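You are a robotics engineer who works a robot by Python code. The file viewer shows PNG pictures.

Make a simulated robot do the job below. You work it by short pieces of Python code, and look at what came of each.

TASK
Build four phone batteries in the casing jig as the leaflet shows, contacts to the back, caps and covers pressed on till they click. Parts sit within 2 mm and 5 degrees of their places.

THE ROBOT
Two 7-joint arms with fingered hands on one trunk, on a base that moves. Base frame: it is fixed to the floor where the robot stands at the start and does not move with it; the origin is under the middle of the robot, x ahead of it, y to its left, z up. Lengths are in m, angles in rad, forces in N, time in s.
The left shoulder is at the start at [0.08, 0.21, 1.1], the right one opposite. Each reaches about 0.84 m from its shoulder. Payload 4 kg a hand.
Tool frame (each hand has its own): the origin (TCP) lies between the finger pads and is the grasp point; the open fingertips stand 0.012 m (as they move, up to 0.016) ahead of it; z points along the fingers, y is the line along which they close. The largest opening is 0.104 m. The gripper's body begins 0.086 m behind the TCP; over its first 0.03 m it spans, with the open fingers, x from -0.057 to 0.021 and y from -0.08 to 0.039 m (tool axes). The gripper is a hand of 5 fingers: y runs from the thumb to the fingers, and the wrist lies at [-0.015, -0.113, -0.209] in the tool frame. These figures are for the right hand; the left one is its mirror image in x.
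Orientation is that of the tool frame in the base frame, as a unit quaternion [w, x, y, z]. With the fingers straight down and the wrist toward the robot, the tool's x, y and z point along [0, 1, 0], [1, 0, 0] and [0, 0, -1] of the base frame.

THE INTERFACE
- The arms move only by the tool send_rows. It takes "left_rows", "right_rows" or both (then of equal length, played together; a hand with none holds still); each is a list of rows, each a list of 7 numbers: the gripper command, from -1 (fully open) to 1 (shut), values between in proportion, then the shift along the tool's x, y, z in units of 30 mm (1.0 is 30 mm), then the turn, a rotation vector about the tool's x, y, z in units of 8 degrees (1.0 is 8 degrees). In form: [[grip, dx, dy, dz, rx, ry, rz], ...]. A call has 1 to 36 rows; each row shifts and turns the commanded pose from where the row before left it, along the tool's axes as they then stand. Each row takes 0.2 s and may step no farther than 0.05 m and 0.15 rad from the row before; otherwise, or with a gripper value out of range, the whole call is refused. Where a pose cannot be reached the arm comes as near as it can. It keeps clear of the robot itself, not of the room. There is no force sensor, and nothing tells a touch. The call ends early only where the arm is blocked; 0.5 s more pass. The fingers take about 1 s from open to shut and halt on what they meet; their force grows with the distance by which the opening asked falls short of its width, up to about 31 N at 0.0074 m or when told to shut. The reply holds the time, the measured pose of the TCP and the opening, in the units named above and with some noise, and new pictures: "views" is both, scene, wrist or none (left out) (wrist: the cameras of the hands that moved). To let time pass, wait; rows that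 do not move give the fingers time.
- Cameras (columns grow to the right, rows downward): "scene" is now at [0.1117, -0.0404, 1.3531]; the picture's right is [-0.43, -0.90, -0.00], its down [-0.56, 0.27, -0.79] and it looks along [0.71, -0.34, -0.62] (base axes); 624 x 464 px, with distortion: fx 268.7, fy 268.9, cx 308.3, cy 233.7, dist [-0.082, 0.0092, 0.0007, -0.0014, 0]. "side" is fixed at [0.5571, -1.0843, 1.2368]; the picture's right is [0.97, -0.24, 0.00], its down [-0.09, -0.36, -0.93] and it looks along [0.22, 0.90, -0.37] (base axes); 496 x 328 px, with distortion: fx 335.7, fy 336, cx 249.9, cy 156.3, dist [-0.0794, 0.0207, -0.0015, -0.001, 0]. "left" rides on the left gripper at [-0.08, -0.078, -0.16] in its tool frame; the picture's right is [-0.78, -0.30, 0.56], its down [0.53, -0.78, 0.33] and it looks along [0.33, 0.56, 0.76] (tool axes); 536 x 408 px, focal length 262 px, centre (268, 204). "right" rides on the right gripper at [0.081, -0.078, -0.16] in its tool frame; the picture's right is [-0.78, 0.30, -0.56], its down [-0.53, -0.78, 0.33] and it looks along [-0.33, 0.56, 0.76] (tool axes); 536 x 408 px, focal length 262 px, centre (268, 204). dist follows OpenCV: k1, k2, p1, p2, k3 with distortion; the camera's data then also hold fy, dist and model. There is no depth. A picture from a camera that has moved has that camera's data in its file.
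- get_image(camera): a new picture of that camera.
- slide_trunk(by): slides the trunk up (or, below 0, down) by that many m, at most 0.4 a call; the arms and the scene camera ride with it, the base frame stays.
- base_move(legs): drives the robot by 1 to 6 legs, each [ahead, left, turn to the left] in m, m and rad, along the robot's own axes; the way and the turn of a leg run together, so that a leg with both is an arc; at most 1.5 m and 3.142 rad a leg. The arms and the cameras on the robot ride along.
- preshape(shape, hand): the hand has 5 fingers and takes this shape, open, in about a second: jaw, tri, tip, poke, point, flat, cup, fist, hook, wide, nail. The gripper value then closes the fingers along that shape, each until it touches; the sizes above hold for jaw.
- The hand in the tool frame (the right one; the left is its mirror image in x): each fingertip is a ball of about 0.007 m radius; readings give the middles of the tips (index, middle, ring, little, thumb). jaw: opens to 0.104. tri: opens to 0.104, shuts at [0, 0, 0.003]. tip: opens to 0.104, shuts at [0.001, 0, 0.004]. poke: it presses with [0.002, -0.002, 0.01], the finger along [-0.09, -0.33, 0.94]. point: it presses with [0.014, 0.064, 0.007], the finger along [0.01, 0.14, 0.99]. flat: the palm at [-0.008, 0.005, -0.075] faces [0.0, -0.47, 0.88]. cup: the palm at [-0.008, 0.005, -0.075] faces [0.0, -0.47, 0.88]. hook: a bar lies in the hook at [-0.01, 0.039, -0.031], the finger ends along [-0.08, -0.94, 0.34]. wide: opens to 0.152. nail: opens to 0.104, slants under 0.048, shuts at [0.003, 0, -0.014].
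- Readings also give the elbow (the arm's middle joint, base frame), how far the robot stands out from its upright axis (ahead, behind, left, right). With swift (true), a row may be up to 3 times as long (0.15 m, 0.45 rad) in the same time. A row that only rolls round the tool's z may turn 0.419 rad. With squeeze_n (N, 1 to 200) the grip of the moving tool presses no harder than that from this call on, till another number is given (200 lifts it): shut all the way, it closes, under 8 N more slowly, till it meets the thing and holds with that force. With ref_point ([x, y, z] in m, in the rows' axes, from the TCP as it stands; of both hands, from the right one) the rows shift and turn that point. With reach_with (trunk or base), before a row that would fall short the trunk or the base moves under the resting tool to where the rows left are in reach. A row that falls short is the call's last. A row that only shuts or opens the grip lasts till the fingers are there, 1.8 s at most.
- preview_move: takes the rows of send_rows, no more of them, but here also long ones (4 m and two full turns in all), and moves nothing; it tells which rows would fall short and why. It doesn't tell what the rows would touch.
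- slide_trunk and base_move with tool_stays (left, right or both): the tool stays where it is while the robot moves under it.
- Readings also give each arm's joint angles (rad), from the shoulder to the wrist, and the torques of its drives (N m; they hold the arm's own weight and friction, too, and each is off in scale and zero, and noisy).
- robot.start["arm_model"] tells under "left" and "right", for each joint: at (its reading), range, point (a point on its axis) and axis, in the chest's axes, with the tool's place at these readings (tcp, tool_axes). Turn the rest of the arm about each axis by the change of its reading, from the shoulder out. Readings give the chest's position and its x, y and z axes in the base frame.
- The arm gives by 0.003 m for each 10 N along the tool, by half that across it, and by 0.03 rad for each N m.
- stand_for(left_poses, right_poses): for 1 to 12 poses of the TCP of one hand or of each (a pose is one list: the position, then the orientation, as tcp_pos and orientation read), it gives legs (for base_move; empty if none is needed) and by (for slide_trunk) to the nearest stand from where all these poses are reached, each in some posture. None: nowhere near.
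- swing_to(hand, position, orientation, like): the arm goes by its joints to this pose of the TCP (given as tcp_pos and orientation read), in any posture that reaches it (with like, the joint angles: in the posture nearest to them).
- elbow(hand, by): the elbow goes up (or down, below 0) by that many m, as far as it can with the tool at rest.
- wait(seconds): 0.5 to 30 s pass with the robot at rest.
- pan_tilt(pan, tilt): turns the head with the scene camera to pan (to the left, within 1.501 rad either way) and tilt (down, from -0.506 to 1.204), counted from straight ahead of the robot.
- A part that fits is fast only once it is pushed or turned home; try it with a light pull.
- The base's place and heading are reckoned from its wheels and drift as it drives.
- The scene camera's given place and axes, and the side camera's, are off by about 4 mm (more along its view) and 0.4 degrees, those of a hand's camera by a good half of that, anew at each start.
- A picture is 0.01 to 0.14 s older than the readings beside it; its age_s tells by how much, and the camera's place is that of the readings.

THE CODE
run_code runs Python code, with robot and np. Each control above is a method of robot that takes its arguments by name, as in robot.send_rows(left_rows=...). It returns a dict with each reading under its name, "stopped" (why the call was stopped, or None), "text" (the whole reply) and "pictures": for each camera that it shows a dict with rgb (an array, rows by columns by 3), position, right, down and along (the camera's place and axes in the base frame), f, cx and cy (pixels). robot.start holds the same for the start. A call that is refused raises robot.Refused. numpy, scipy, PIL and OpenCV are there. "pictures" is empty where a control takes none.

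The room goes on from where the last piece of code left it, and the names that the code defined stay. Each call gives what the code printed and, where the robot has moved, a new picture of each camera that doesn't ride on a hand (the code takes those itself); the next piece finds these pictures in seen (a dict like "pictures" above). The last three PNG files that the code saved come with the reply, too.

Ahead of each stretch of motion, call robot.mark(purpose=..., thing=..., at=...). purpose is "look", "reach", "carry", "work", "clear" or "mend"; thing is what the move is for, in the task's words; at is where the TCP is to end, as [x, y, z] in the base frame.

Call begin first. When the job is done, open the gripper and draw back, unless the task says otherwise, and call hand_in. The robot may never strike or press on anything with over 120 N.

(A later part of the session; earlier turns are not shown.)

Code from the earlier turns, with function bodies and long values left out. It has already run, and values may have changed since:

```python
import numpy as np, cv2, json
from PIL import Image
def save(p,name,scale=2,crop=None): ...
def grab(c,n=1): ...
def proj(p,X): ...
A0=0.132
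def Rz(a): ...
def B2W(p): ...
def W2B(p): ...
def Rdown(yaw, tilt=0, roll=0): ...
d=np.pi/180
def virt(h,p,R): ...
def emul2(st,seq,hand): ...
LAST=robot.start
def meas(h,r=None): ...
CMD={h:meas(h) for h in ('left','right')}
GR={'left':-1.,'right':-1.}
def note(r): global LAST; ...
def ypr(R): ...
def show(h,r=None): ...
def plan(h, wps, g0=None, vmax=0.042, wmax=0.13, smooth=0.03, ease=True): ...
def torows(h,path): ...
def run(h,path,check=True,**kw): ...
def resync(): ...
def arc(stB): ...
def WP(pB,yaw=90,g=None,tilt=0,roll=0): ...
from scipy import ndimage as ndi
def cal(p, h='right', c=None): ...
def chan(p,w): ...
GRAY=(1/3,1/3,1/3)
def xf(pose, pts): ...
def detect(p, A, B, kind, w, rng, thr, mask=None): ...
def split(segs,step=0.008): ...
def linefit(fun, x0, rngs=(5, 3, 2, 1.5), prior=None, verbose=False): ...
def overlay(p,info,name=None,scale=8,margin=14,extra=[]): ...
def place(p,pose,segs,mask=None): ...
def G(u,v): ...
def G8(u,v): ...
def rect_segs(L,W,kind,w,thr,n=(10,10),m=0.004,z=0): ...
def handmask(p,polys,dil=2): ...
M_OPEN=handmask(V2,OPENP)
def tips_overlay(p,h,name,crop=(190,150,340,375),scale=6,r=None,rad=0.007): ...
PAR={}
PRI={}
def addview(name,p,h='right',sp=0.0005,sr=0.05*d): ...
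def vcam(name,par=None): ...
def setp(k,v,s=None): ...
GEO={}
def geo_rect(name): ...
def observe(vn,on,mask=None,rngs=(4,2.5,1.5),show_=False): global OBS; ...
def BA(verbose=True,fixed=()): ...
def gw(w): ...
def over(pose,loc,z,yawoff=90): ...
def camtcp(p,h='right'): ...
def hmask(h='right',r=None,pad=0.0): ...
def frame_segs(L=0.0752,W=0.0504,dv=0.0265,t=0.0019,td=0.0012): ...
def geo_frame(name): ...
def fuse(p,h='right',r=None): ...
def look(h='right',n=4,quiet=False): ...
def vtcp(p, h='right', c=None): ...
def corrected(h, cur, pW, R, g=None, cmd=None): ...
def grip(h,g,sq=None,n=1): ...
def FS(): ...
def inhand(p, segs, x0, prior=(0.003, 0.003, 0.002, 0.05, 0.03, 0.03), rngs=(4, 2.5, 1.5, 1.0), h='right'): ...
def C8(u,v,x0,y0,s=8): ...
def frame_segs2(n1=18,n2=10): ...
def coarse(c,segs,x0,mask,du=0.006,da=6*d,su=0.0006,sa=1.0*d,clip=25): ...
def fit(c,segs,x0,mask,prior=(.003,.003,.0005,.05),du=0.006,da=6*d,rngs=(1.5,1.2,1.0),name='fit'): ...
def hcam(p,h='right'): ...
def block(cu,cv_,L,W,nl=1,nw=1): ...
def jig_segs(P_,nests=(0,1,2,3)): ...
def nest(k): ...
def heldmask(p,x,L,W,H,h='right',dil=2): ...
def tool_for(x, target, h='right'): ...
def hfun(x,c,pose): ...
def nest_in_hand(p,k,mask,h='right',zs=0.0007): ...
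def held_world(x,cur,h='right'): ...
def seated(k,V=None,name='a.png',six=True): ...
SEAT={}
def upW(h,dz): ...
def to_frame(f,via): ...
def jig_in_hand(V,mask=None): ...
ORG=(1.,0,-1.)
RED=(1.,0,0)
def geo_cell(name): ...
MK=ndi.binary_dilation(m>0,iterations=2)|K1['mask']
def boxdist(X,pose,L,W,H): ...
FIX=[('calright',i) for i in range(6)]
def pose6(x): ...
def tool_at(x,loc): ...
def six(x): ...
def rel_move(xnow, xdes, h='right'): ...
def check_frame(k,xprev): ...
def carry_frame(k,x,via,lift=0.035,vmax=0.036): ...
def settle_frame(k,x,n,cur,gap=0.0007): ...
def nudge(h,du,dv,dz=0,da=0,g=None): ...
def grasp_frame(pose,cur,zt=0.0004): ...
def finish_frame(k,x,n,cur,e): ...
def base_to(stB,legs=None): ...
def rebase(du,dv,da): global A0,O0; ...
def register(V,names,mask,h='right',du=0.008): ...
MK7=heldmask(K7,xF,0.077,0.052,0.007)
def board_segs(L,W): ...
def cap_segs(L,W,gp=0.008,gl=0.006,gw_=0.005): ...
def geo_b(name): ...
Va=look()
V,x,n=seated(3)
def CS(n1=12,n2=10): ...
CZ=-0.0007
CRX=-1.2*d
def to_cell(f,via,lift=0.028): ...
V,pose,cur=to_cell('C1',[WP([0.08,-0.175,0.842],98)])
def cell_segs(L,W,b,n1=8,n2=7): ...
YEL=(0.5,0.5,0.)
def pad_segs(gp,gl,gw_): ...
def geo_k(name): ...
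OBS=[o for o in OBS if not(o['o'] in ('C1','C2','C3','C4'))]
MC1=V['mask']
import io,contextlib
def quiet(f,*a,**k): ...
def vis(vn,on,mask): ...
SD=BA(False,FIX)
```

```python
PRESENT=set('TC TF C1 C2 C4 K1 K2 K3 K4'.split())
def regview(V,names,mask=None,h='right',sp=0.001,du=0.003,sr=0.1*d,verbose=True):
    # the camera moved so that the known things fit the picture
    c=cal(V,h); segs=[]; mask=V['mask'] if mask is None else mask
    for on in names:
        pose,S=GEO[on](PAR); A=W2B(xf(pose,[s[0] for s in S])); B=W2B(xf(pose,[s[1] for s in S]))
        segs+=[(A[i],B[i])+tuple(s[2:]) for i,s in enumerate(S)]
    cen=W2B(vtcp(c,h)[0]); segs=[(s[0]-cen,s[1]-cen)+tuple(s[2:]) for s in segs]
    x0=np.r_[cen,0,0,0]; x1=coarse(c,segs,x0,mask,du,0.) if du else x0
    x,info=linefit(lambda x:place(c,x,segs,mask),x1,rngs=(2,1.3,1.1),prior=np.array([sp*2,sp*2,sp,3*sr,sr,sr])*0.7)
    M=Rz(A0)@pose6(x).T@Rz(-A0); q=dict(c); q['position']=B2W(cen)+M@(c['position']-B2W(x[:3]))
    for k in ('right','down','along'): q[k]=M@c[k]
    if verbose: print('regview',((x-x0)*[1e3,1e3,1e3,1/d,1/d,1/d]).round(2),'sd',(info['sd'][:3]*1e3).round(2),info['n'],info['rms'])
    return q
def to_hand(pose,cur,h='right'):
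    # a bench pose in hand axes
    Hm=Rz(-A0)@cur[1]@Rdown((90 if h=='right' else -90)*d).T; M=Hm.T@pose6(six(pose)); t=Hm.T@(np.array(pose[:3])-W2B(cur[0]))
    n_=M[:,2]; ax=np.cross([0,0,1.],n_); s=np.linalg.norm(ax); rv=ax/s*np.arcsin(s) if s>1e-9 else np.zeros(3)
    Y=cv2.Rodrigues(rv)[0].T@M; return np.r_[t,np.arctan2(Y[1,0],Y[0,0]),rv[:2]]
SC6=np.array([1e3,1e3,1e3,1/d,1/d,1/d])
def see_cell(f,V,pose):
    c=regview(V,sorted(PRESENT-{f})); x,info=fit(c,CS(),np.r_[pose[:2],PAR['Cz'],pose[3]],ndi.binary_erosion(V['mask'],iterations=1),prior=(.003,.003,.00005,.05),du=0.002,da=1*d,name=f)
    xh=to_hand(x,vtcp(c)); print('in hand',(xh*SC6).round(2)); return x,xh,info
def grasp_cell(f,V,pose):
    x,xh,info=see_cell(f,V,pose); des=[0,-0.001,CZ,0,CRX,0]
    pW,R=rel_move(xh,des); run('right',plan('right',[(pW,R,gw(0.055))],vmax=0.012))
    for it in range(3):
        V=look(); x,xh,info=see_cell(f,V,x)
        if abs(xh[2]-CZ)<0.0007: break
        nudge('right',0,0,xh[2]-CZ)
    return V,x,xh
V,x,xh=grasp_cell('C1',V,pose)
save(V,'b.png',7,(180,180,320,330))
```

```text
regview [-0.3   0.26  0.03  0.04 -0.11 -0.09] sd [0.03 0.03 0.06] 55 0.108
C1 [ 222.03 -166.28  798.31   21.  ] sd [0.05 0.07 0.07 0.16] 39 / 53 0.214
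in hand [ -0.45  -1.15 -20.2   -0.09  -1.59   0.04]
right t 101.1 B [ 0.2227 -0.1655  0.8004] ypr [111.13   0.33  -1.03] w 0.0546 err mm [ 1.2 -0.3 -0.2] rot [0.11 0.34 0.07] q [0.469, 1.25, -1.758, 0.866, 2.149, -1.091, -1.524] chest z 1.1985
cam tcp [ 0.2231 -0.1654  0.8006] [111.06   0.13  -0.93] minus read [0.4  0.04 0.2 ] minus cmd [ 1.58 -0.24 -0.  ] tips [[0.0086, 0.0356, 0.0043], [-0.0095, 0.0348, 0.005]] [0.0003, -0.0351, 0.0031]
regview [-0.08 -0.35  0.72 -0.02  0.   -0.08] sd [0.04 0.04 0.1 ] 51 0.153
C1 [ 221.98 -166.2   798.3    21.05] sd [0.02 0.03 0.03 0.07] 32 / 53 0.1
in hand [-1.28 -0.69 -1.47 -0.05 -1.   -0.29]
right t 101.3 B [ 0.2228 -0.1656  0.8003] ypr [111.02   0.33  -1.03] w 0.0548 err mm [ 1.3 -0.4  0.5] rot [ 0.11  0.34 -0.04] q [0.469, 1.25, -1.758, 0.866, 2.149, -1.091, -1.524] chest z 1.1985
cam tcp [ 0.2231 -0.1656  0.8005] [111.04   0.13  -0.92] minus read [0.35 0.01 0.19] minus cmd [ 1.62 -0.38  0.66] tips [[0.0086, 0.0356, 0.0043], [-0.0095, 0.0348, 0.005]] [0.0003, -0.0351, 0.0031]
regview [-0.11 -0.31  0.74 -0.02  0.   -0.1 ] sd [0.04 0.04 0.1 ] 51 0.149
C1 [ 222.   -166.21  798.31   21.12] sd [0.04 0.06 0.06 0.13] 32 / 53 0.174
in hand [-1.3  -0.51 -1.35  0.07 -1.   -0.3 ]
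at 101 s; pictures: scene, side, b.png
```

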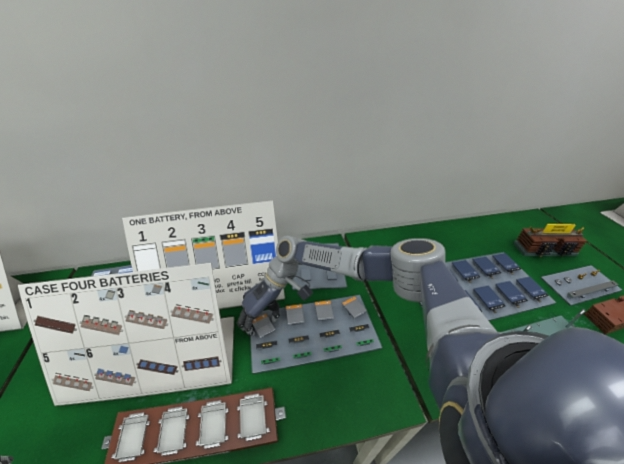

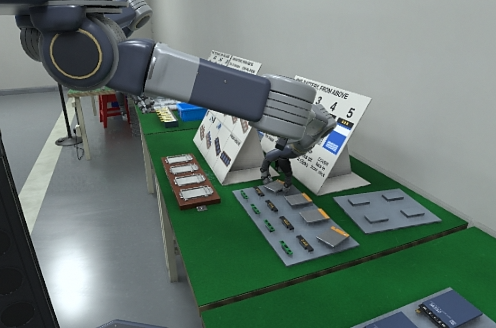

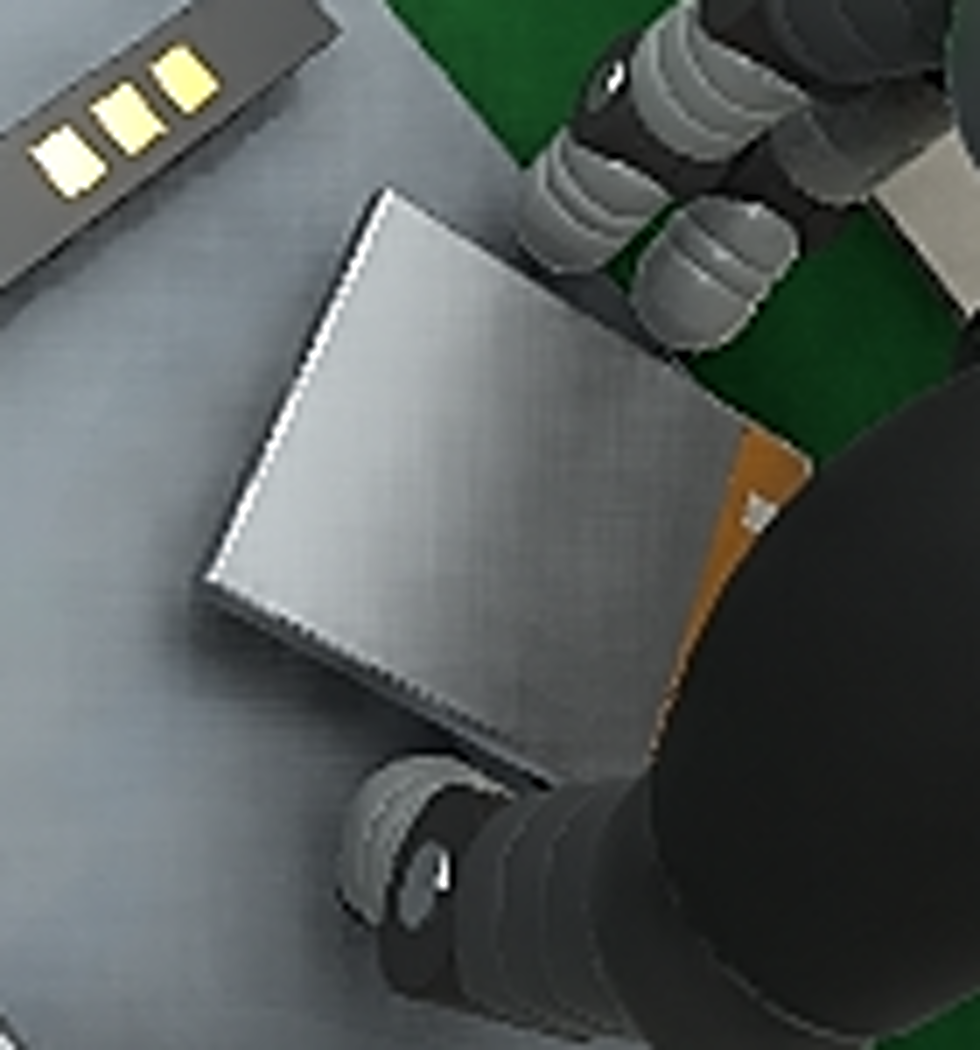

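```python
nudge('right',0,0,-0.0008)
V=look(); x,xh,info=see_cell('C1',V,x)
assert -0.0013<xh[2]<0.0003
def held_cell(xprev,name='held',du=0.002,prior=(.003,.003,.0004,.05,.01,.02)):
    V=look(); V['mask']=hmask(pad=-0.0015)
    x,i=fit(hcam(V),CS(14,12),xprev,V['mask'],prior=prior,du=du,da=2*d if du else 0,name=name); return V,x,i
grip('right',1,5)
V,xh,i=held_cell(xh)
robot.mark(purpose='carry',thing='cell 1 to the left frame',at=B2W([-0.009,0.126,0.815]).tolist())
p,R=CMD['right']; run('right',plan('right',[(p+[0,0,0.016],R)],vmax=0.008))
V,xh,i=held_cell(xh); overlay(V,i,'a.png',scale=8,margin=22)
```

```text
right t 101.7 B [ 0.223  -0.1643  0.7998] ypr [111.02   0.33  -1.03] w 0.0548 err mm [1.5 0.9 0.8] rot [ 0.11  0.34 -0.04] q [0.469, 1.248, -1.758, 0.866, 2.147, -1.091, -1.524] chest z 1.1985
cam tcp [ 0.2216 -0.1652  0.7993] [111.06   0.16  -1.07] minus read [-1.38 -0.92 -0.54] minus cmd [ 0.16 -0.04  0.24] tips [[0.0086, 0.0356, 0.0043], [-0.0095, 0.0348, 0.005]] [0.0003, -0.0351, 0.0031]
regview [-0.3   0.49  0.67 -0.   -0.07 -0.03] sd [0.02 0.03 0.06] 51 0.101
C1 [ 221.92 -166.28  798.31   21.02] sd [0.03 0.05 0.05 0.12] 30 / 53 0.143
in hand [-1.03 -0.69 -0.55 -0.02 -1.13 -0.23]
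right t 103.0 B [ 0.2229 -0.1649  0.7974] ypr [111.02   0.25  -0.89] w 0.0434 err mm [ 1.4  0.3 -1.6] rot [ 0.    0.22 -0.04] q [0.469, 1.246, -1.758, 0.866, 2.147, -1.089, -1.525] chest z 1.1985
cam tcp [ 0.2233 -0.1663  0.7986] [111.07   0.2   -0.89] minus read [ 0.48 -1.35  1.16] minus cmd [ 1.85 -1.05 -0.47] tips [[0.0085, 0.0282, 0.0042], [-0.0095, 0.0282, 0.0036]] [0.0004, -0.031, 0.0034]
held [-0.24 -1.   -0.16  0.   -0.47 -0.9 ] sd [0.09 0.13 0.27 0.08 0.23 0.18] 24 / 61 0.061
right t 104.3 B [ 0.2238 -0.166   0.8151] ypr [111.02   0.33  -1.03] w 0.0426 err mm [ 2.3 -0.8  0.1] rot [ 0.11  0.34 -0.04] q [0.485, 1.274, -1.745, 0.901, 2.14, -1.105, -1.492] chest z 1.1985
cam tcp [ 0.2236 -0.1657  0.8145] [111.1    0.19  -1.  ] minus read [-0.19  0.33 -0.59] minus cmd [ 2.14 -0.51 -0.52] tips [[0.0088, 0.0283, 0.0039], [-0.0095, 0.0282, 0.0036]] [0.0002, -0.0297, 0.0028]
held [-0.48 -1.01 -0.14 -0.12 -0.84 -1.87] sd [0.09 0.13 0.22 0.11 0.24 0.25] 22 / 61 0.06
at 104 s; pictures: scene, side, a.png
```

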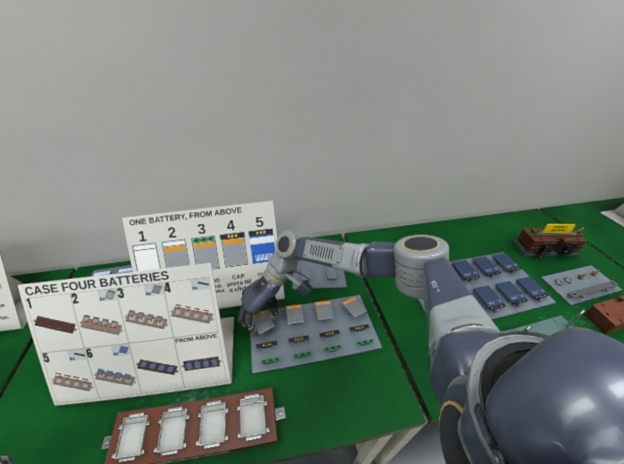

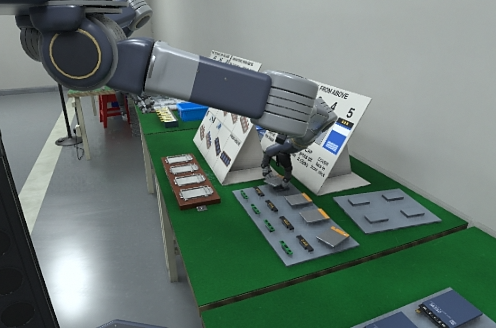

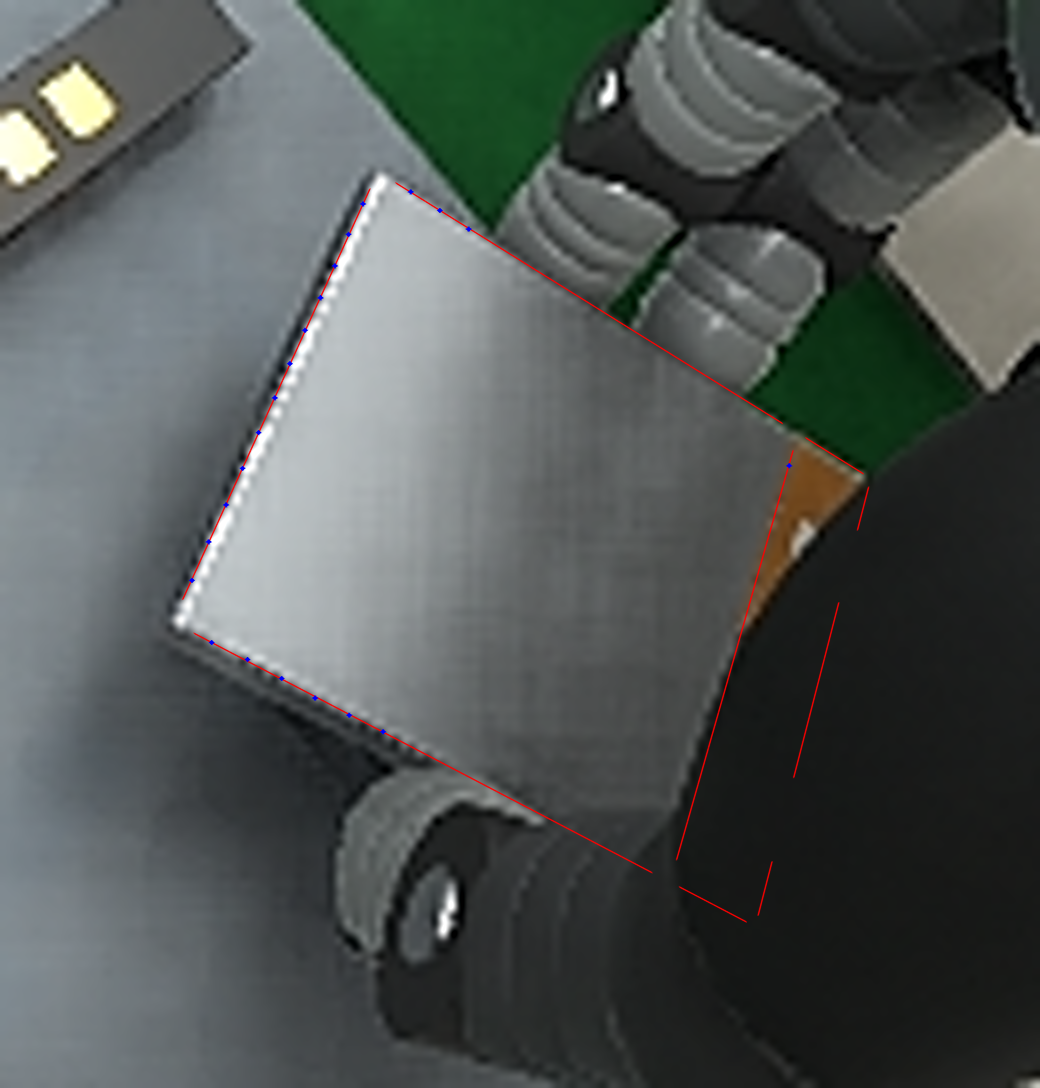

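```python
PAR['Ju'],PAR['Jv'],PAR['Jz'],PAR['Ja']=-0.0031,-0.0018,0.8011,0.28*d
def fmask(V,pad=-0.0012,h='right'):
    m=hmask(h,{h+'_fingertips':V['tips']},pad=pad); zone=np.zeros_like(m); zone[228:300,262:312]=True
    if h=='left': zone=zone[:,::-1]
    dark=ndi.binary_dilation(ndi.binary_opening(V['rgb'].max(2)<42,iterations=2),iterations=2)
    c=cal(virt(h,np.zeros(3),np.eye(3)),h); fm=np.zeros(m.shape,np.uint8)
    for t,r in ((V['tips'][0],11),(V['tips'][1],11),(V['tips'][4]+[0,-0.002,0],15)):
        u=proj(c,t)[0]; cv2.circle(fm,(int(u[0]),int(u[1])),r,1,-1)
    u=proj(c,V['tips'][4])[0]; cv2.line(fm,(int(u[0]),int(u[1])),(290 if h=='right' else 245,int(u[1])+8),1,28)
    return np.where(zone,m&(dark|(fm>0)),m)
RIM=0.0013
SOFF={k:np.array([SEAT['F',k][0],SEAT['F',k][1],RIM,SEAT['F',k][3]]) for k in range(4)}
SOFF[2][:2]=(-0.00055,-0.0004); SOFF[2][3]=-0.25*d; SOFF[3][:2]=(-0.0003,0.0003)
for k in range(4): GEO['S%d'%k]=(lambda k:(lambda P_:(nest(k)+SOFF[k],FS())))(k)
POCK=((-(PAR['FL']-PAR['Ft'])/2)+(PAR['Fd']-0.0006))/2; print('pocket centre',POCK,'length',(PAR['FL']-PAR['Ft'])/2+PAR['Fd']-0.0006,'width',PAR['FW']-PAR['Ft'])
def boxmask(c,x,L,W,H,dil=2):
    pts=xf(x,[[a*L/2,b*W/2,z] for a in(1,-1) for b in(1,-1) for z in(0,-H)])
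    m=np.zeros((408,536),np.uint8); cv2.fillConvexPoly(m,cv2.convexHull(np.round(proj(c,pts)).astype(np.int32)),1)
    return ndi.binary_dilation(m>0,iterations=dil) if dil else m>0
def local(pose,loc): return np.r_[np.array(pose[:3])+Rz(pose[3])@loc,pose[3]]
def see_frame(V,k,mask,h='right',segs=None,update=True,du=0.004):
    c=regview(V,['J'],mask,h,du=du); p0=nest(k)+SOFF[k]
    x,info=linefit(lambda x:place(c,x,segs or frame_segs2(),mask),p0,rngs=(1.0,0.9),prior=np.array([.0003,.0003,.00003,.3*d]))
    print('frame',k,'off nest',((x-nest(k))*SC6[:4]).round(2),info['n'],info['rms'])
    return c,x,info
def held_cell(xprev,name='held',du=0.002,prior=(.003,.003,.0004,.05,.01,.02),V=None):
    V=V or look(); V['mask']=fmask(V)
    x,i=fit(hcam(V),CS(14,12),xprev,V['mask'],prior=prior,du=du,da=2*d if du else 0,name=name); return V,x,i
def check_cell(k,xh,du=0.0):
    V,x,i=held_cell(xh,du=du,prior=(.001,.001,.0003,.02,.006,.01))
    mk=hmask()|boxmask(hcam(V),x,0.060,0.046,0.0047,1)
    c,fr,info=see_frame(V,k,mk); cur=vtcp(c); tgt=local(fr,[POCK,0,0])
    e=held_world(x,cur)-tgt; Hm=Rz(-A0)@cur[1]@Rdown(90*d).T; nz=(Hm@pose6(x))[:,2]
    print('cell - pocket',(e*SC6[:4]).round(2),'lean',(nz[:2]/d).round(2))
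    ex=[(f[1],f[2]) for f in place(c,fr,FS())]
    a=overlay(V,i,None,scale=6,margin=30); b=overlay(V,info,None,scale=6,margin=15) if info['n'] else a
    H=max(a.shape[0],b.shape[0]); Image.fromarray(np.hstack([np.pad(q,((0,H-q.shape[0]),(0,0),(0,0))) for q in (a,b)])).save('a.png')
    return V,x,tgt,cur,e
V,xh,i=held_cell(xh,V=V)
def carry_cell(k,xh,via,lift=0.02):
    t=local(nest(k)+SOFF[k],[POCK,0,0.0165]); pW,R=tool_for(xh,t); pW=pW-Rz(A0)@[0.0015,0,0]
    run('right',plan('right',([upW('right',lift)] if lift else [])+via+[(pW+[0,0,0.02],R),(pW,R)],smooth=0.018,vmax=0.038))
    assert LAST['right_gripper_width']>0.04,'lost'
    return check_cell(k,xh,0.002)
V,x,tgt,cur,e=carry_cell(0,xh,[WP([0.08,-0.18,0.845],98),WP([-0.005,-0.10,0.845],90)])
```

```text
pocket centre -0.005260866492866915 length 0.0626929395060268 width 0.04826361651123851
held [-0.5  -1.04 -0.09 -0.15 -0.93 -1.83] sd [0.07 0.1  0.19 0.07 0.18 0.15] 26 / 61 0.056
right t 108.3 B [-0.0074  0.1273  0.8204] ypr [90.59  2.1  -1.19] w 0.0425 err mm [2.8 0.6 1.4] rot [0.25 0.27 0.14] q [-0.227, 1.295, -1.813, 1.133, 1.346, -0.572, 0.155] chest z 1.2
cam tcp [-0.0067  0.1278  0.8191] [90.5   2.06 -1.1 ] minus read [ 0.73  0.48 -1.26] minus cmd [3.58 1.05 0.14] tips [[0.0088, 0.0283, 0.0039], [-0.0095, 0.0282, 0.0036]] [0.0002, -0.0297, 0.0028]
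held [-0.4  -1.42  0.02  0.03 -0.64 -1.72] sd [0.06 0.08 0.16 0.07 0.15 0.13] 27 / 61 0.066
regview [ 0.6   0.19  0.07 -0.02 -0.02 -0.  ] sd [0.07 0.05 0.16] 30 0.168
frame 0 off nest [-0.12 -0.03  1.3  -0.16] 32 0.092
cell - pocket [ 1.08  0.23 17.31  0.47] lean [ 0.36 -0.51]
at 108 s; pictures: scene, side, a.png
```

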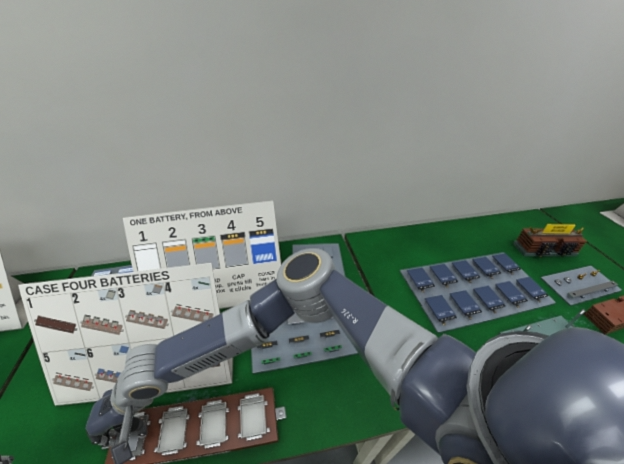

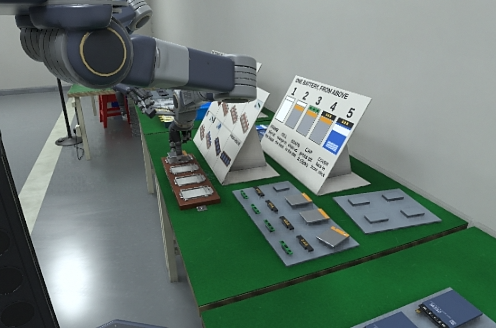

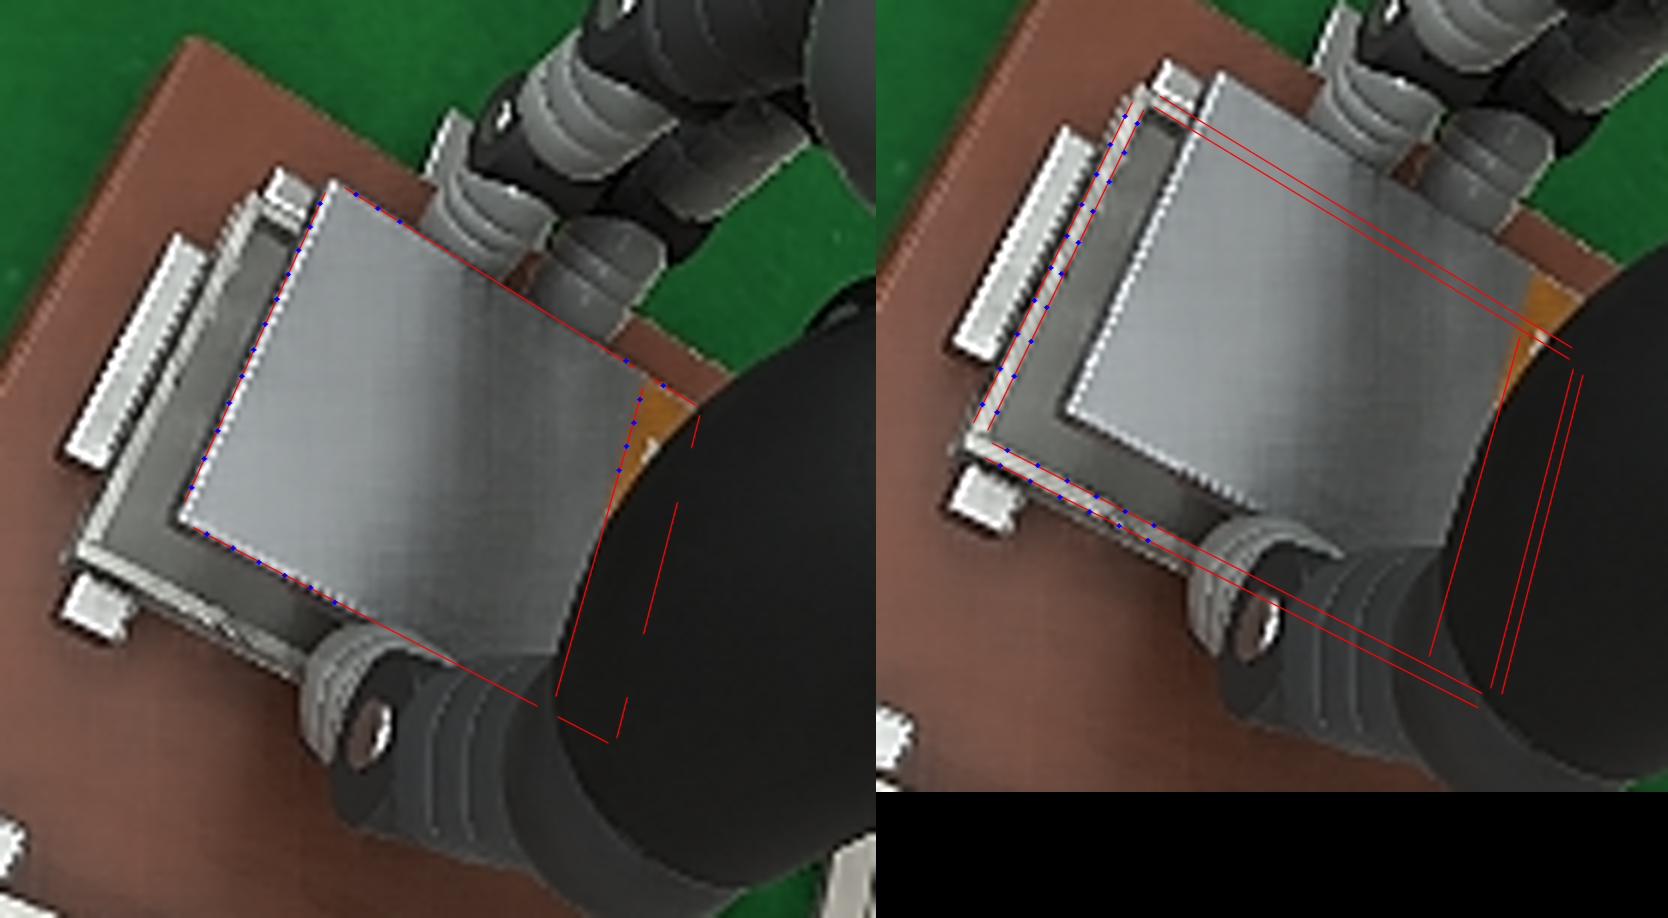

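```python
def step(h,du,dv,dz,da=0,n=2):
    p,R=CMD[h]; D=Rz(A0)@[du,dv,0]; R1=Rz(da)@R
    run(h,[(p+D+[0,0,dz*0.45],R1,GR[h]),(p+D+[0,0,dz],R1,GR[h])] if n==2 else [(p+D+[0,0,dz],R1,GR[h])],check=False)
def settle_cell(k,x,e,first=True):
    zt=0.0108+x[2]
    for it in range(5):
        ok=abs(e[0])<0.0008 and abs(e[1])+abs(e[3])*0.025<0.00065 and e[2]-zt<0.0013
        if ok: return x,e
        step('right',-e[0],-e[1],min(zt-e[2],0.0005),-e[3] if abs(e[3])>0.3*d else 0,2 if e[2]-zt>0.003 else 1)
        V,x,tgt,cur,e=check_cell(k,x)
    raise RuntimeError('not centred')
x,e=settle_cell(0,x,e)
```

```text
right t 109.0 B [-0.0089  0.1274  0.8141] ypr [90.    1.55 -0.79] w 0.0425 err mm [2.4 0.9 1.6] rot [-0.14 -0.27  0.04] q [-0.234, 1.286, -1.824, 1.133, 1.311, -0.565, 0.194] chest z 1.2
cam tcp [-0.0091  0.1269  0.8136] [90.09  1.7  -0.86] minus read [-0.19 -0.56 -0.52] minus cmd [2.23 0.34 1.07] tips [[0.0088, 0.0283, 0.0039], [-0.0095, 0.0282, 0.0036]] [0.0002, -0.0297, 0.0028]
held [-0.41 -1.45  0.08  0.05 -0.58 -1.65] sd [0.06 0.08 0.15 0.07 0.14 0.13] 27 / 61 0.072
regview [ 0.13  0.17 -0.11  0.07 -0.02 -0.02] sd [0.09 0.06 0.22] 29 0.198
frame 0 off nest [-0.1  -0.08  1.3  -0.2 ] 30 0.097
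cell - pocket [-0.47 -0.16 11.62 -0.05] lean [ 0.01 -0.28]
at 109 s; pictures: scene, side, a.png
```

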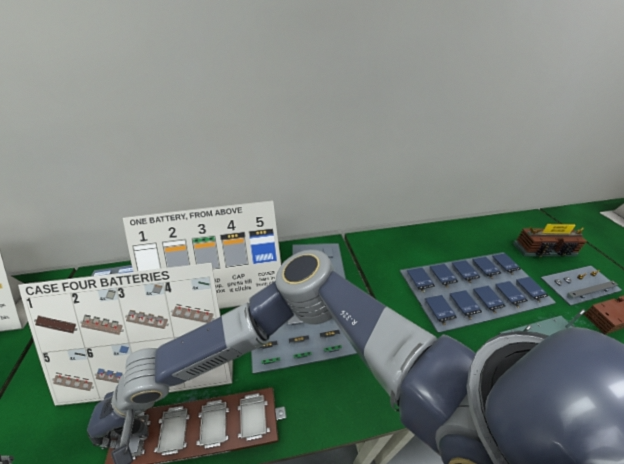

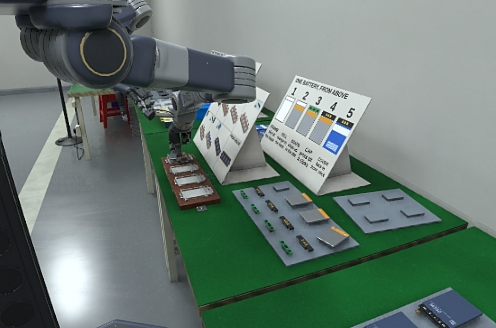

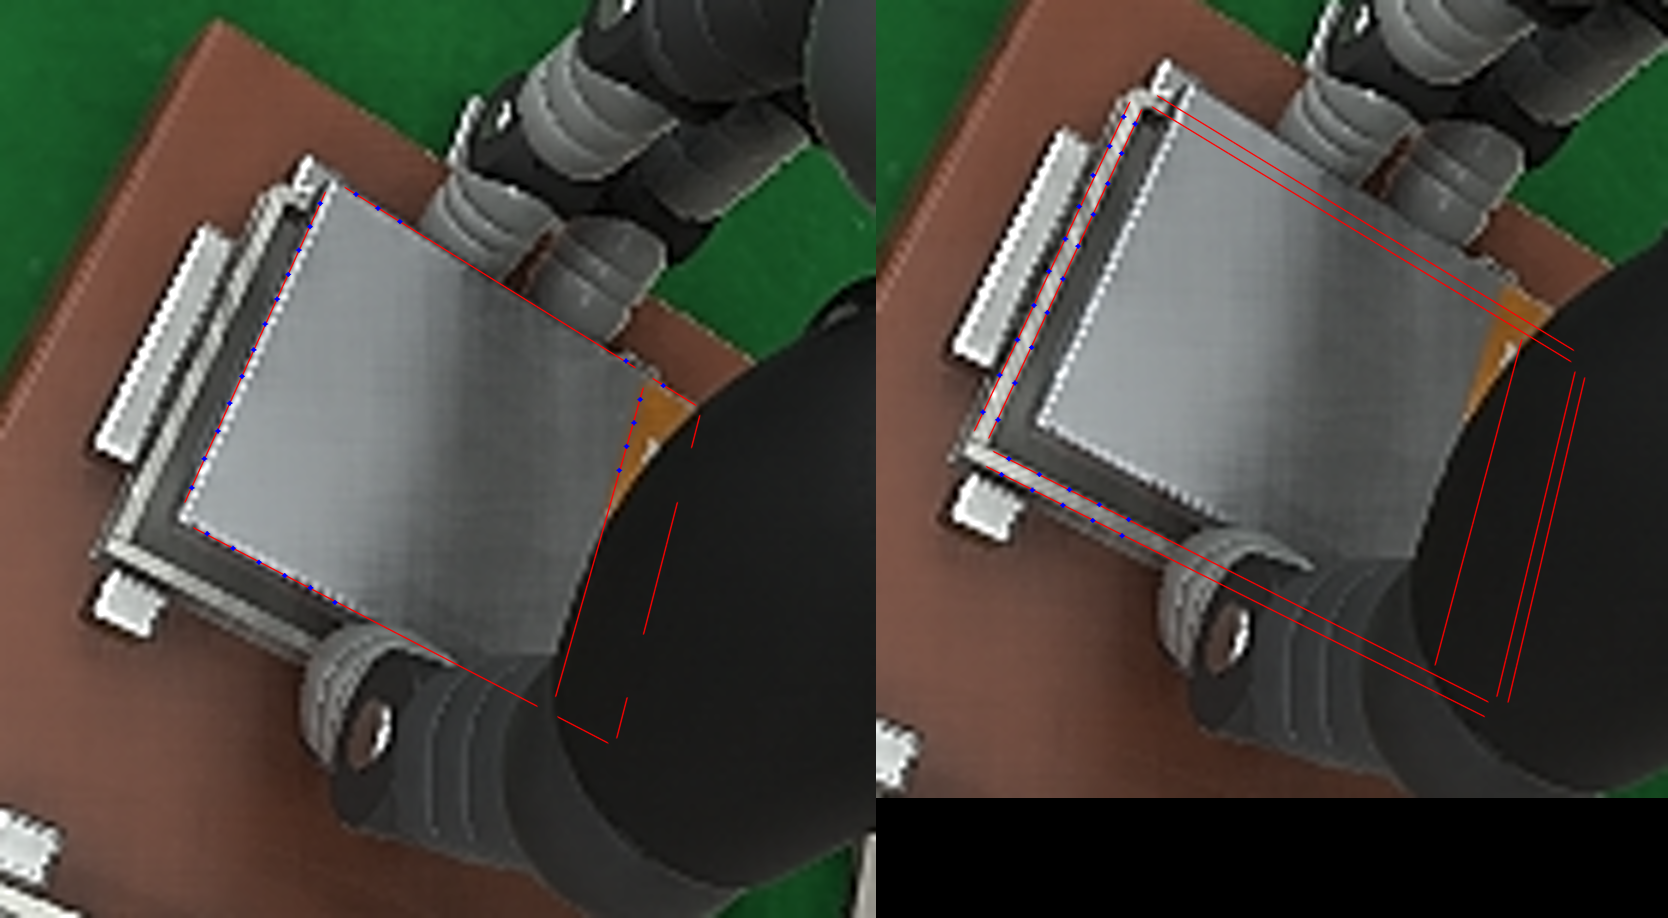

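```python
COFF={}
def seated_cell(k,V=None):
    V=V or look(); mk=fmask(V,-0.0005)
    c=regview(V,['J'],V['mask']); p0=nest(k)+SOFF[k]
    fr,info=linefit(lambda x:place(c,x,frame_segs2(),mk),p0,rngs=(1.2,0.9),prior=np.array([.0006,.0006,.00003,.6*d])); print('frame off nest',((fr-nest(k))*SC6[:4]).round(2),info['n'],info['rms'])
    t=local(fr,[POCK,0,-0.0003]); x,i=fit(c,CS(14,12),t,mk,prior=(.002,.002,.0001,.03),du=0.0012,da=1*d,name='cell',rngs=(1,0.9))
    x6,i=fit(c,CS(14,12),six(x),mk,prior=(.002,.002,.002,.03,.05,.05),du=0,name='cell6',rngs=(1,0.9))
    print('cell - pocket',((x-t)*SC6[:4]).round(2),((x6-six(t))*SC6).round(2)); SOFF[k][[0,1,3]]=(fr-nest(k))[[0,1,3]]; COFF[k]=x-t
    a=overlay(V,i,None,scale=6,margin=22); b=overlay(V,dict(i,ob=[],F=[(f[0],f[1],f[1])+f[3:] for f in i['F']]),None,scale=6,margin=22)
    H=max(a.shape[0],b.shape[0]); Image.fromarray(np.hstack([np.pad(q,((0,H-q.shape[0]),(0,0),(0,0))) for q in (a,b)])).save('a.png'); return V
def release_cell(k):
    robot.mark(purpose='clear',thing='cell in frame %d'%(k+1),at=(CMD['right'][0]+[0,0,0.025]).tolist())
    grip('right',gw(0.057)); return seated_cell(k)
V=release_cell(0); L2=grab('left',4); save(L2,'c.png',10,(265,160,365,250))
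```

```text
right t 110.5 B [-0.0086  0.1276  0.8135] ypr [90.    1.55 -0.79] w 0.0569 err mm [2.8 1.1 1. ] rot [-0.14 -0.27  0.04] q [-0.232, 1.286, -1.824, 1.133, 1.311, -0.565, 0.192] chest z 1.2
cam tcp [-0.0081  0.1273  0.8127] [90.06  1.59 -0.98] minus read [ 0.53 -0.33 -0.82] minus cmd [3.28 0.73 0.17] tips [[0.0089, 0.0354, 0.0042], [-0.0092, 0.0347, 0.004]] [0.0014, -0.0368, 0.0035]
regview [ 0.5   0.85 -0.18  0.08 -0.01 -0.03] sd [0.12 0.08 0.24] 34 0.259
frame off nest [-0.21 -0.32  1.28 -0.23] 65 0.118
cell [ -9.54 125.58 801.44   0.1 ] sd [0.04 0.05 0.09 0.06] 49 / 61 0.07
cell6 [ -9.34 125.82 800.9    0.03   0.17  -0.49] sd [0.07 0.08 0.18 0.06 0.13 0.14] 49 / 61 0.069
cell - pocket [-0.35  0.11 -0.64  0.05] [-0.15  0.36 -1.18 -0.02  0.17 -0.49]
at 111 s; pictures: scene, side, a.png, c.png
```

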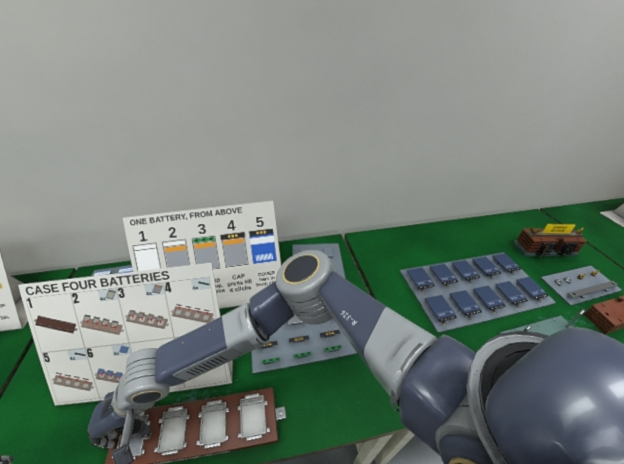

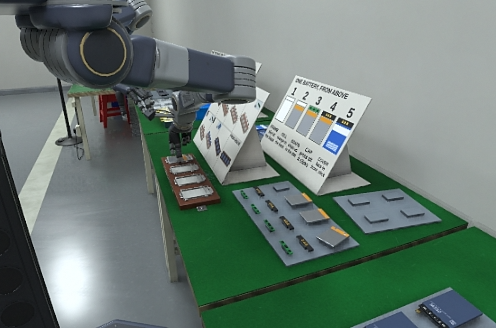

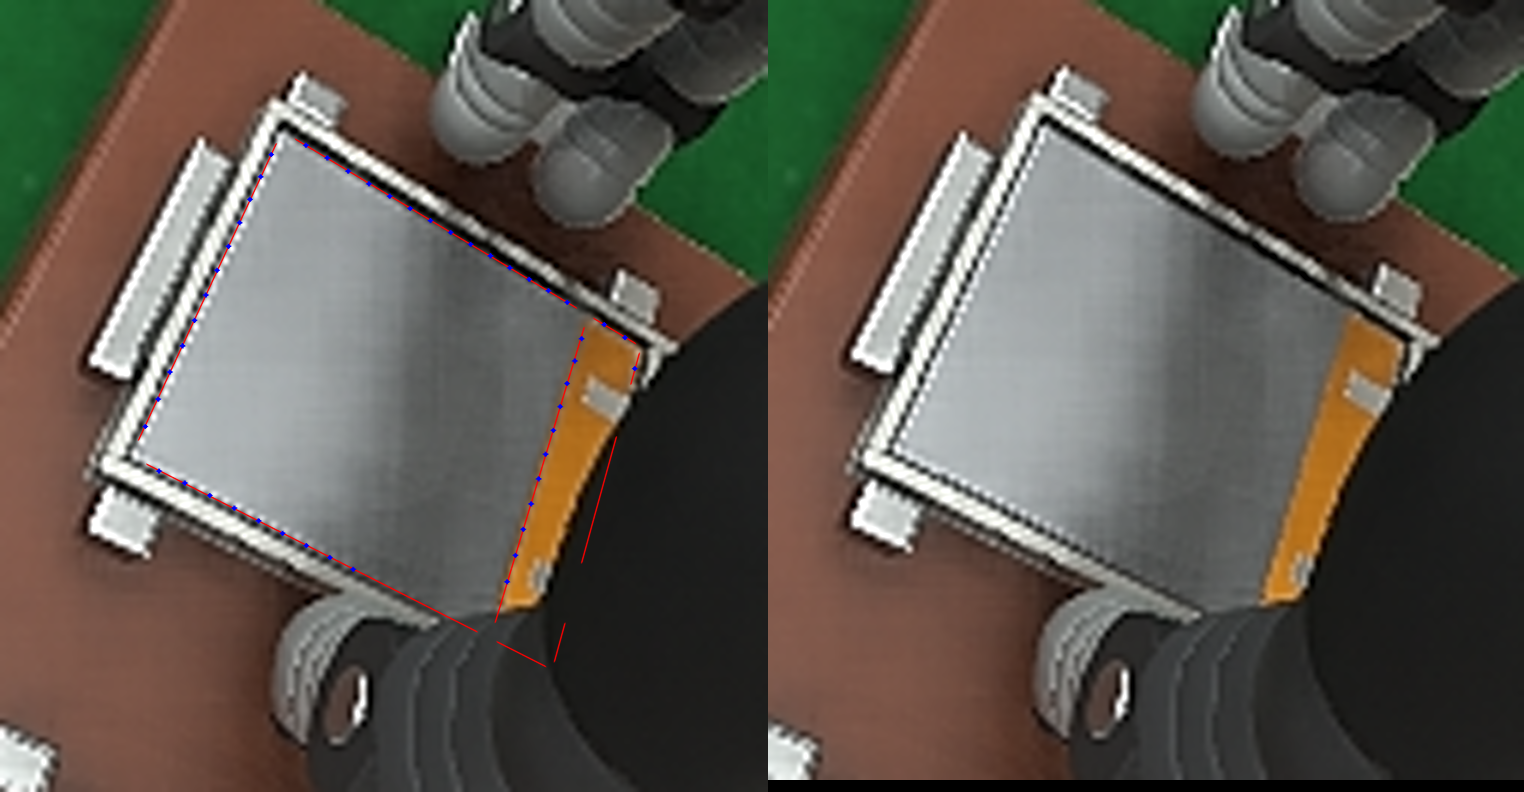

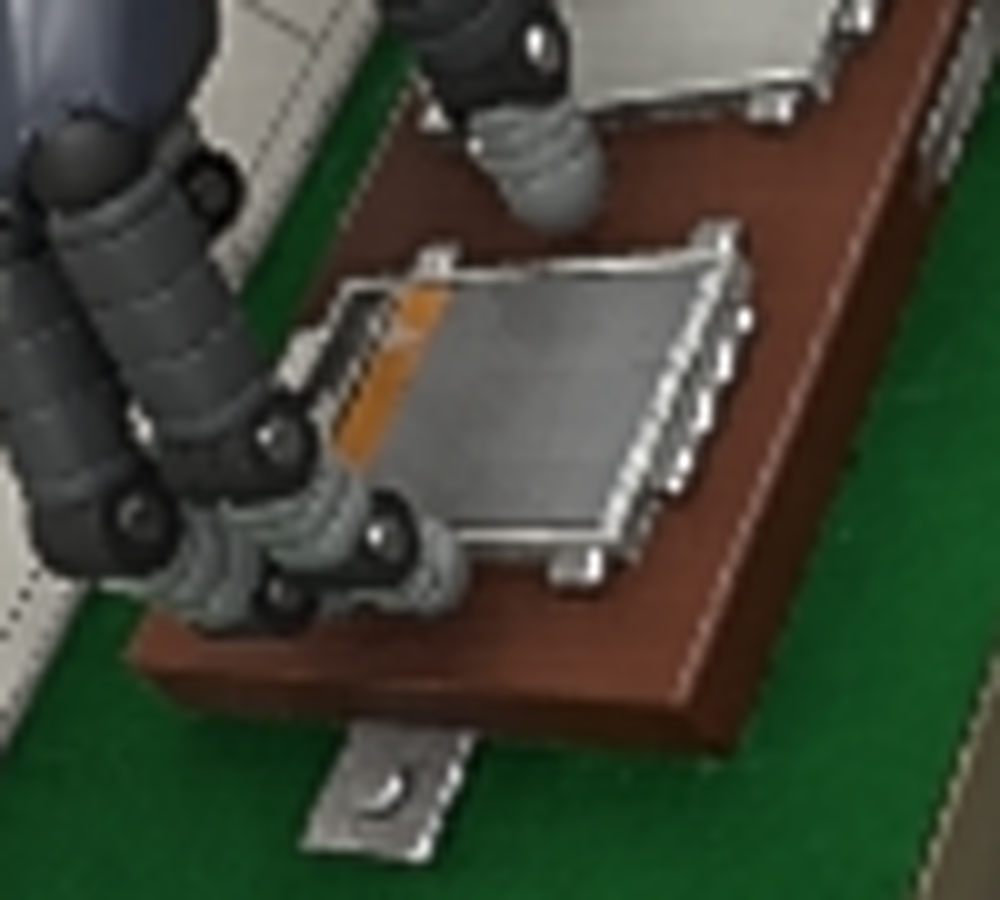

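```python
PRESENT.discard('C1'); CZ=-0.0005
def grasp_cell(f,V,pose):
    x,xh,info=see_cell(f,V,pose); des=[0,-0.001,CZ+0.0002,0,CRX,0]
    pW,R=rel_move(xh,des); run('right',plan('right',[(pW,R,gw(0.055))],vmax=0.012))
    for it in range(4):
        V=look(); x,xh,info=see_cell(f,V,x)
        if -0.00115<xh[2]<0.00025: break
        dz=xh[2]-CZ; nudge('right',0,0,dz+np.sign(dz)*0.0003)
    else: raise RuntimeError('depth')
    grip('right',1,5)
    V,xh,i=held_cell(xh); PRESENT.discard(f); return xh
def do_cell(f,k,via_in,via_out):
    V,pose,cur=to_cell(f,via_in)
    xh=grasp_cell(f,V,pose)
    robot.mark(purpose='carry',thing='cell %s to frame %d'%(f[1],k+1),at=B2W(local(nest(k),[POCK,0,0.012])[:3]).tolist())
    V,x,tgt,cur,e=carry_cell(k,xh,via_out,lift=0.032)
    lean=(Rz(-A0)@cur[1]@Rdown(90*d).T@pose6(x))[:2,2]
    assert np.abs(lean).max()<3*d,'leaning'
    x,e=settle_cell(k,x,e)
    return release_cell(k)
V=do_cell('C2',1,[WP([-0.005,-0.09,0.846],90),WP([0.09,-0.2,0.846],90)],[WP([0.09,-0.2,0.843],90),WP([-0.005,-0.09,0.843],90)])
```

```text
right t 114.0 B [ 0.2432 -0.2592  0.8203] ypr [88.16  0.27 -1.39] w 0.0574 err mm [ 1.4 -1.3 -0. ] rot [0.2  0.27 0.1 ] q [0.819, 1.307, -1.834, 1.127, 2.115, -0.899, -1.258] chest z 1.2
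cam tcp [ 0.2449 -0.2589  0.8192] [88.31  0.2  -1.44] minus read [ 1.69  0.29 -1.07] minus cmd [ 3.06 -1.01 -1.09] tips [[0.0089, 0.0354, 0.0042], [-0.0093, 0.0354, 0.0046]] [0.0014, -0.0368, 0.0035]
C2 [ 241.45 -259.05  798.71   -1.98] sd [0.1  0.12 0.26 0.14] 40 / 53 0.188
regview [-0.16 -0.17 -0.23 -0.07 -0.   -0.01] sd [0.03 0.04 0.05] 53 0.121
C2 [ 241.83 -258.66  798.35   -1.81] sd [0.1  0.09 0.11 0.26] 42 / 53 0.271
in hand [ -2.3   -0.4  -21.65  -0.13  -1.42  -0.24]
right t 115.1 B [ 0.2427 -0.2576  0.7991] ypr [87.69 -0.28 -1.13] w 0.0552 err mm [ 3.1 -0.8  0.1] rot [ 0.16 -0.04 -0.23] q [0.812, 1.26, -1.843, 1.108, 2.086, -0.864, -1.271] chest z 1.2
cam tcp [ 0.2423 -0.2563  0.7986] [87.8  -0.38 -1.27] minus read [-0.45  1.33 -0.5 ] minus cmd [ 2.69  0.49 -0.38] tips [[0.0087, 0.0337, 0.0048], [-0.0076, 0.0352, 0.0043]] [-0.0004, -0.0358, 0.0024]
regview [-0.1   0.2   0.09 -0.03  0.03 -0.05] sd [0.02 0.04 0.06] 53 0.154
C2 [ 241.74 -258.51  798.34   -1.74] sd [0.05 0.06 0.06 0.16] 29 / 53 0.174
in hand [-0.81 -1.42 -0.39  0.46 -1.18  0.3 ]
right t 116.4 B [ 0.2427 -0.2576  0.7993] ypr [87.69 -0.28 -1.13] w 0.0428 err mm [ 3.1 -0.8  0.3] rot [ 0.16 -0.04 -0.23] q [0.812, 1.26, -1.843, 1.108, 2.086, -0.862, -1.271] chest z 1.2
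cam tcp [ 0.2423 -0.2564  0.7987] [87.79 -0.39 -1.28] minus read [-0.42  1.24 -0.56] minus cmd [ 2.72  0.41 -0.25] tips [[0.0078, 0.028, 0.0043], [-0.0078, 0.0284, 0.0037]] [-0.0009, -0.0308, 0.0028]
held [-0.59 -1.63 -0.53  0.15 -0.8  -0.43] sd [0.07 0.09 0.19 0.06 0.16 0.13] 30 / 61 0.049
right t 119.6 B [-0.0077  0.0418  0.8221] ypr [90.11  0.28 -0.94] w 0.0421 err mm [2.1 0.  2.7] rot [ 0.14 -0.15  0.03] q [0.037, 1.353, -1.957, 1.497, 1.093, -0.543, 0.419] chest z 1.197
cam tcp [-0.0075  0.0426  0.8205] [90.15  0.29 -0.96] minus read [ 0.16  0.78 -1.57] minus cmd [2.24 0.82 1.08] tips [[0.0087, 0.0267, 0.0045], [-0.0078, 0.0284, 0.0037]] [-0.0009, -0.0308, 0.0028]
held [-0.46 -1.73 -0.58  0.68 -0.99 -0.77] sd [0.06 0.07 0.15 0.06 0.14 0.12] 29 / 61 0.07
regview [-0.2   0.86  0.43 -0.06 -0.01 -0.06] sd [0.05 0.04 0.11] 48 0.167
frame 1 off nest [-0.21 -0.43  1.3  -0.07] 36 0.134
cell - pocket [ 0.95 -0.66 17.88  0.66] lean [-0.43  0.03]
right t 120.3 B [-0.01    0.0437  0.8137] ypr [89.31  0.41 -0.83] w 0.0421 err mm [0.7 1.3 1.9] rot [ 0.03 -0.02 -0.11] q [0.031, 1.325, -1.957, 1.485, 1.049, -0.546, 0.452] chest z 1.197
cam tcp [-0.0088  0.0419  0.8124] [89.3   0.48 -0.84] minus read [ 1.27 -1.8  -1.3 ] minus cmd [ 1.93 -0.5   0.61] tips [[0.0087, 0.0267, 0.0045], [-0.0078, 0.0284, 0.0037]] [-0.0009, -0.0308, 0.0028]
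held [-0.45 -1.73 -0.58  0.72 -0.98 -0.85] sd [0.06 0.07 0.15 0.07 0.14 0.12] 28 / 61 0.068
regview [-0.3   0.63  0.16 -0.    0.01 -0.05] sd [0.03 0.04 0.09] 45 0.132
frame 1 off nest [-0.24 -0.39  1.3  -0.04] 30 0.149
cell - pocket [-0.75  0.18  9.89 -0.21] lean [-0.34  0.16]
right t 121.8 B [-0.0099  0.0433  0.8135] ypr [89.31  0.41 -0.83] w 0.0578 err mm [0.8 0.9 1.7] rot [ 0.03 -0.02 -0.11] q [0.033, 1.325, -1.957, 1.487, 1.049, -0.545, 0.452] chest z 1.197
cam tcp [-0.0087  0.0415  0.8121] [89.33  0.46 -0.85] minus read [ 1.18 -1.81 -1.36] minus cmd [ 1.99 -0.93  0.36] tips [[0.0089, 0.0358, 0.0043], [-0.0078, 0.0352, 0.004]] [-0.0002, -0.0365, 0.0031]
regview [-0.35  0.66  0.24 -0.   -0.01 -0.03] sd [0.04 0.04 0.08] 48 0.135
frame off nest [ 0.23 -0.06  1.28 -0.14] 64 0.129
cell [ -8.61  40.92 801.81   0.39] sd [0.04 0.05 0.09 0.06] 48 / 61 0.072
cell6 [ -8.47  41.11 801.44   0.35  -0.22  -0.42] sd [0.07 0.08 0.18 0.06 0.13 0.13] 48 / 61 0.036
cell - pocket [-0.27  0.26 -0.27  0.25] [-0.12  0.46 -0.63  0.2  -0.22 -0.42]
at 122 s; pictures: scene, side, a.png
```

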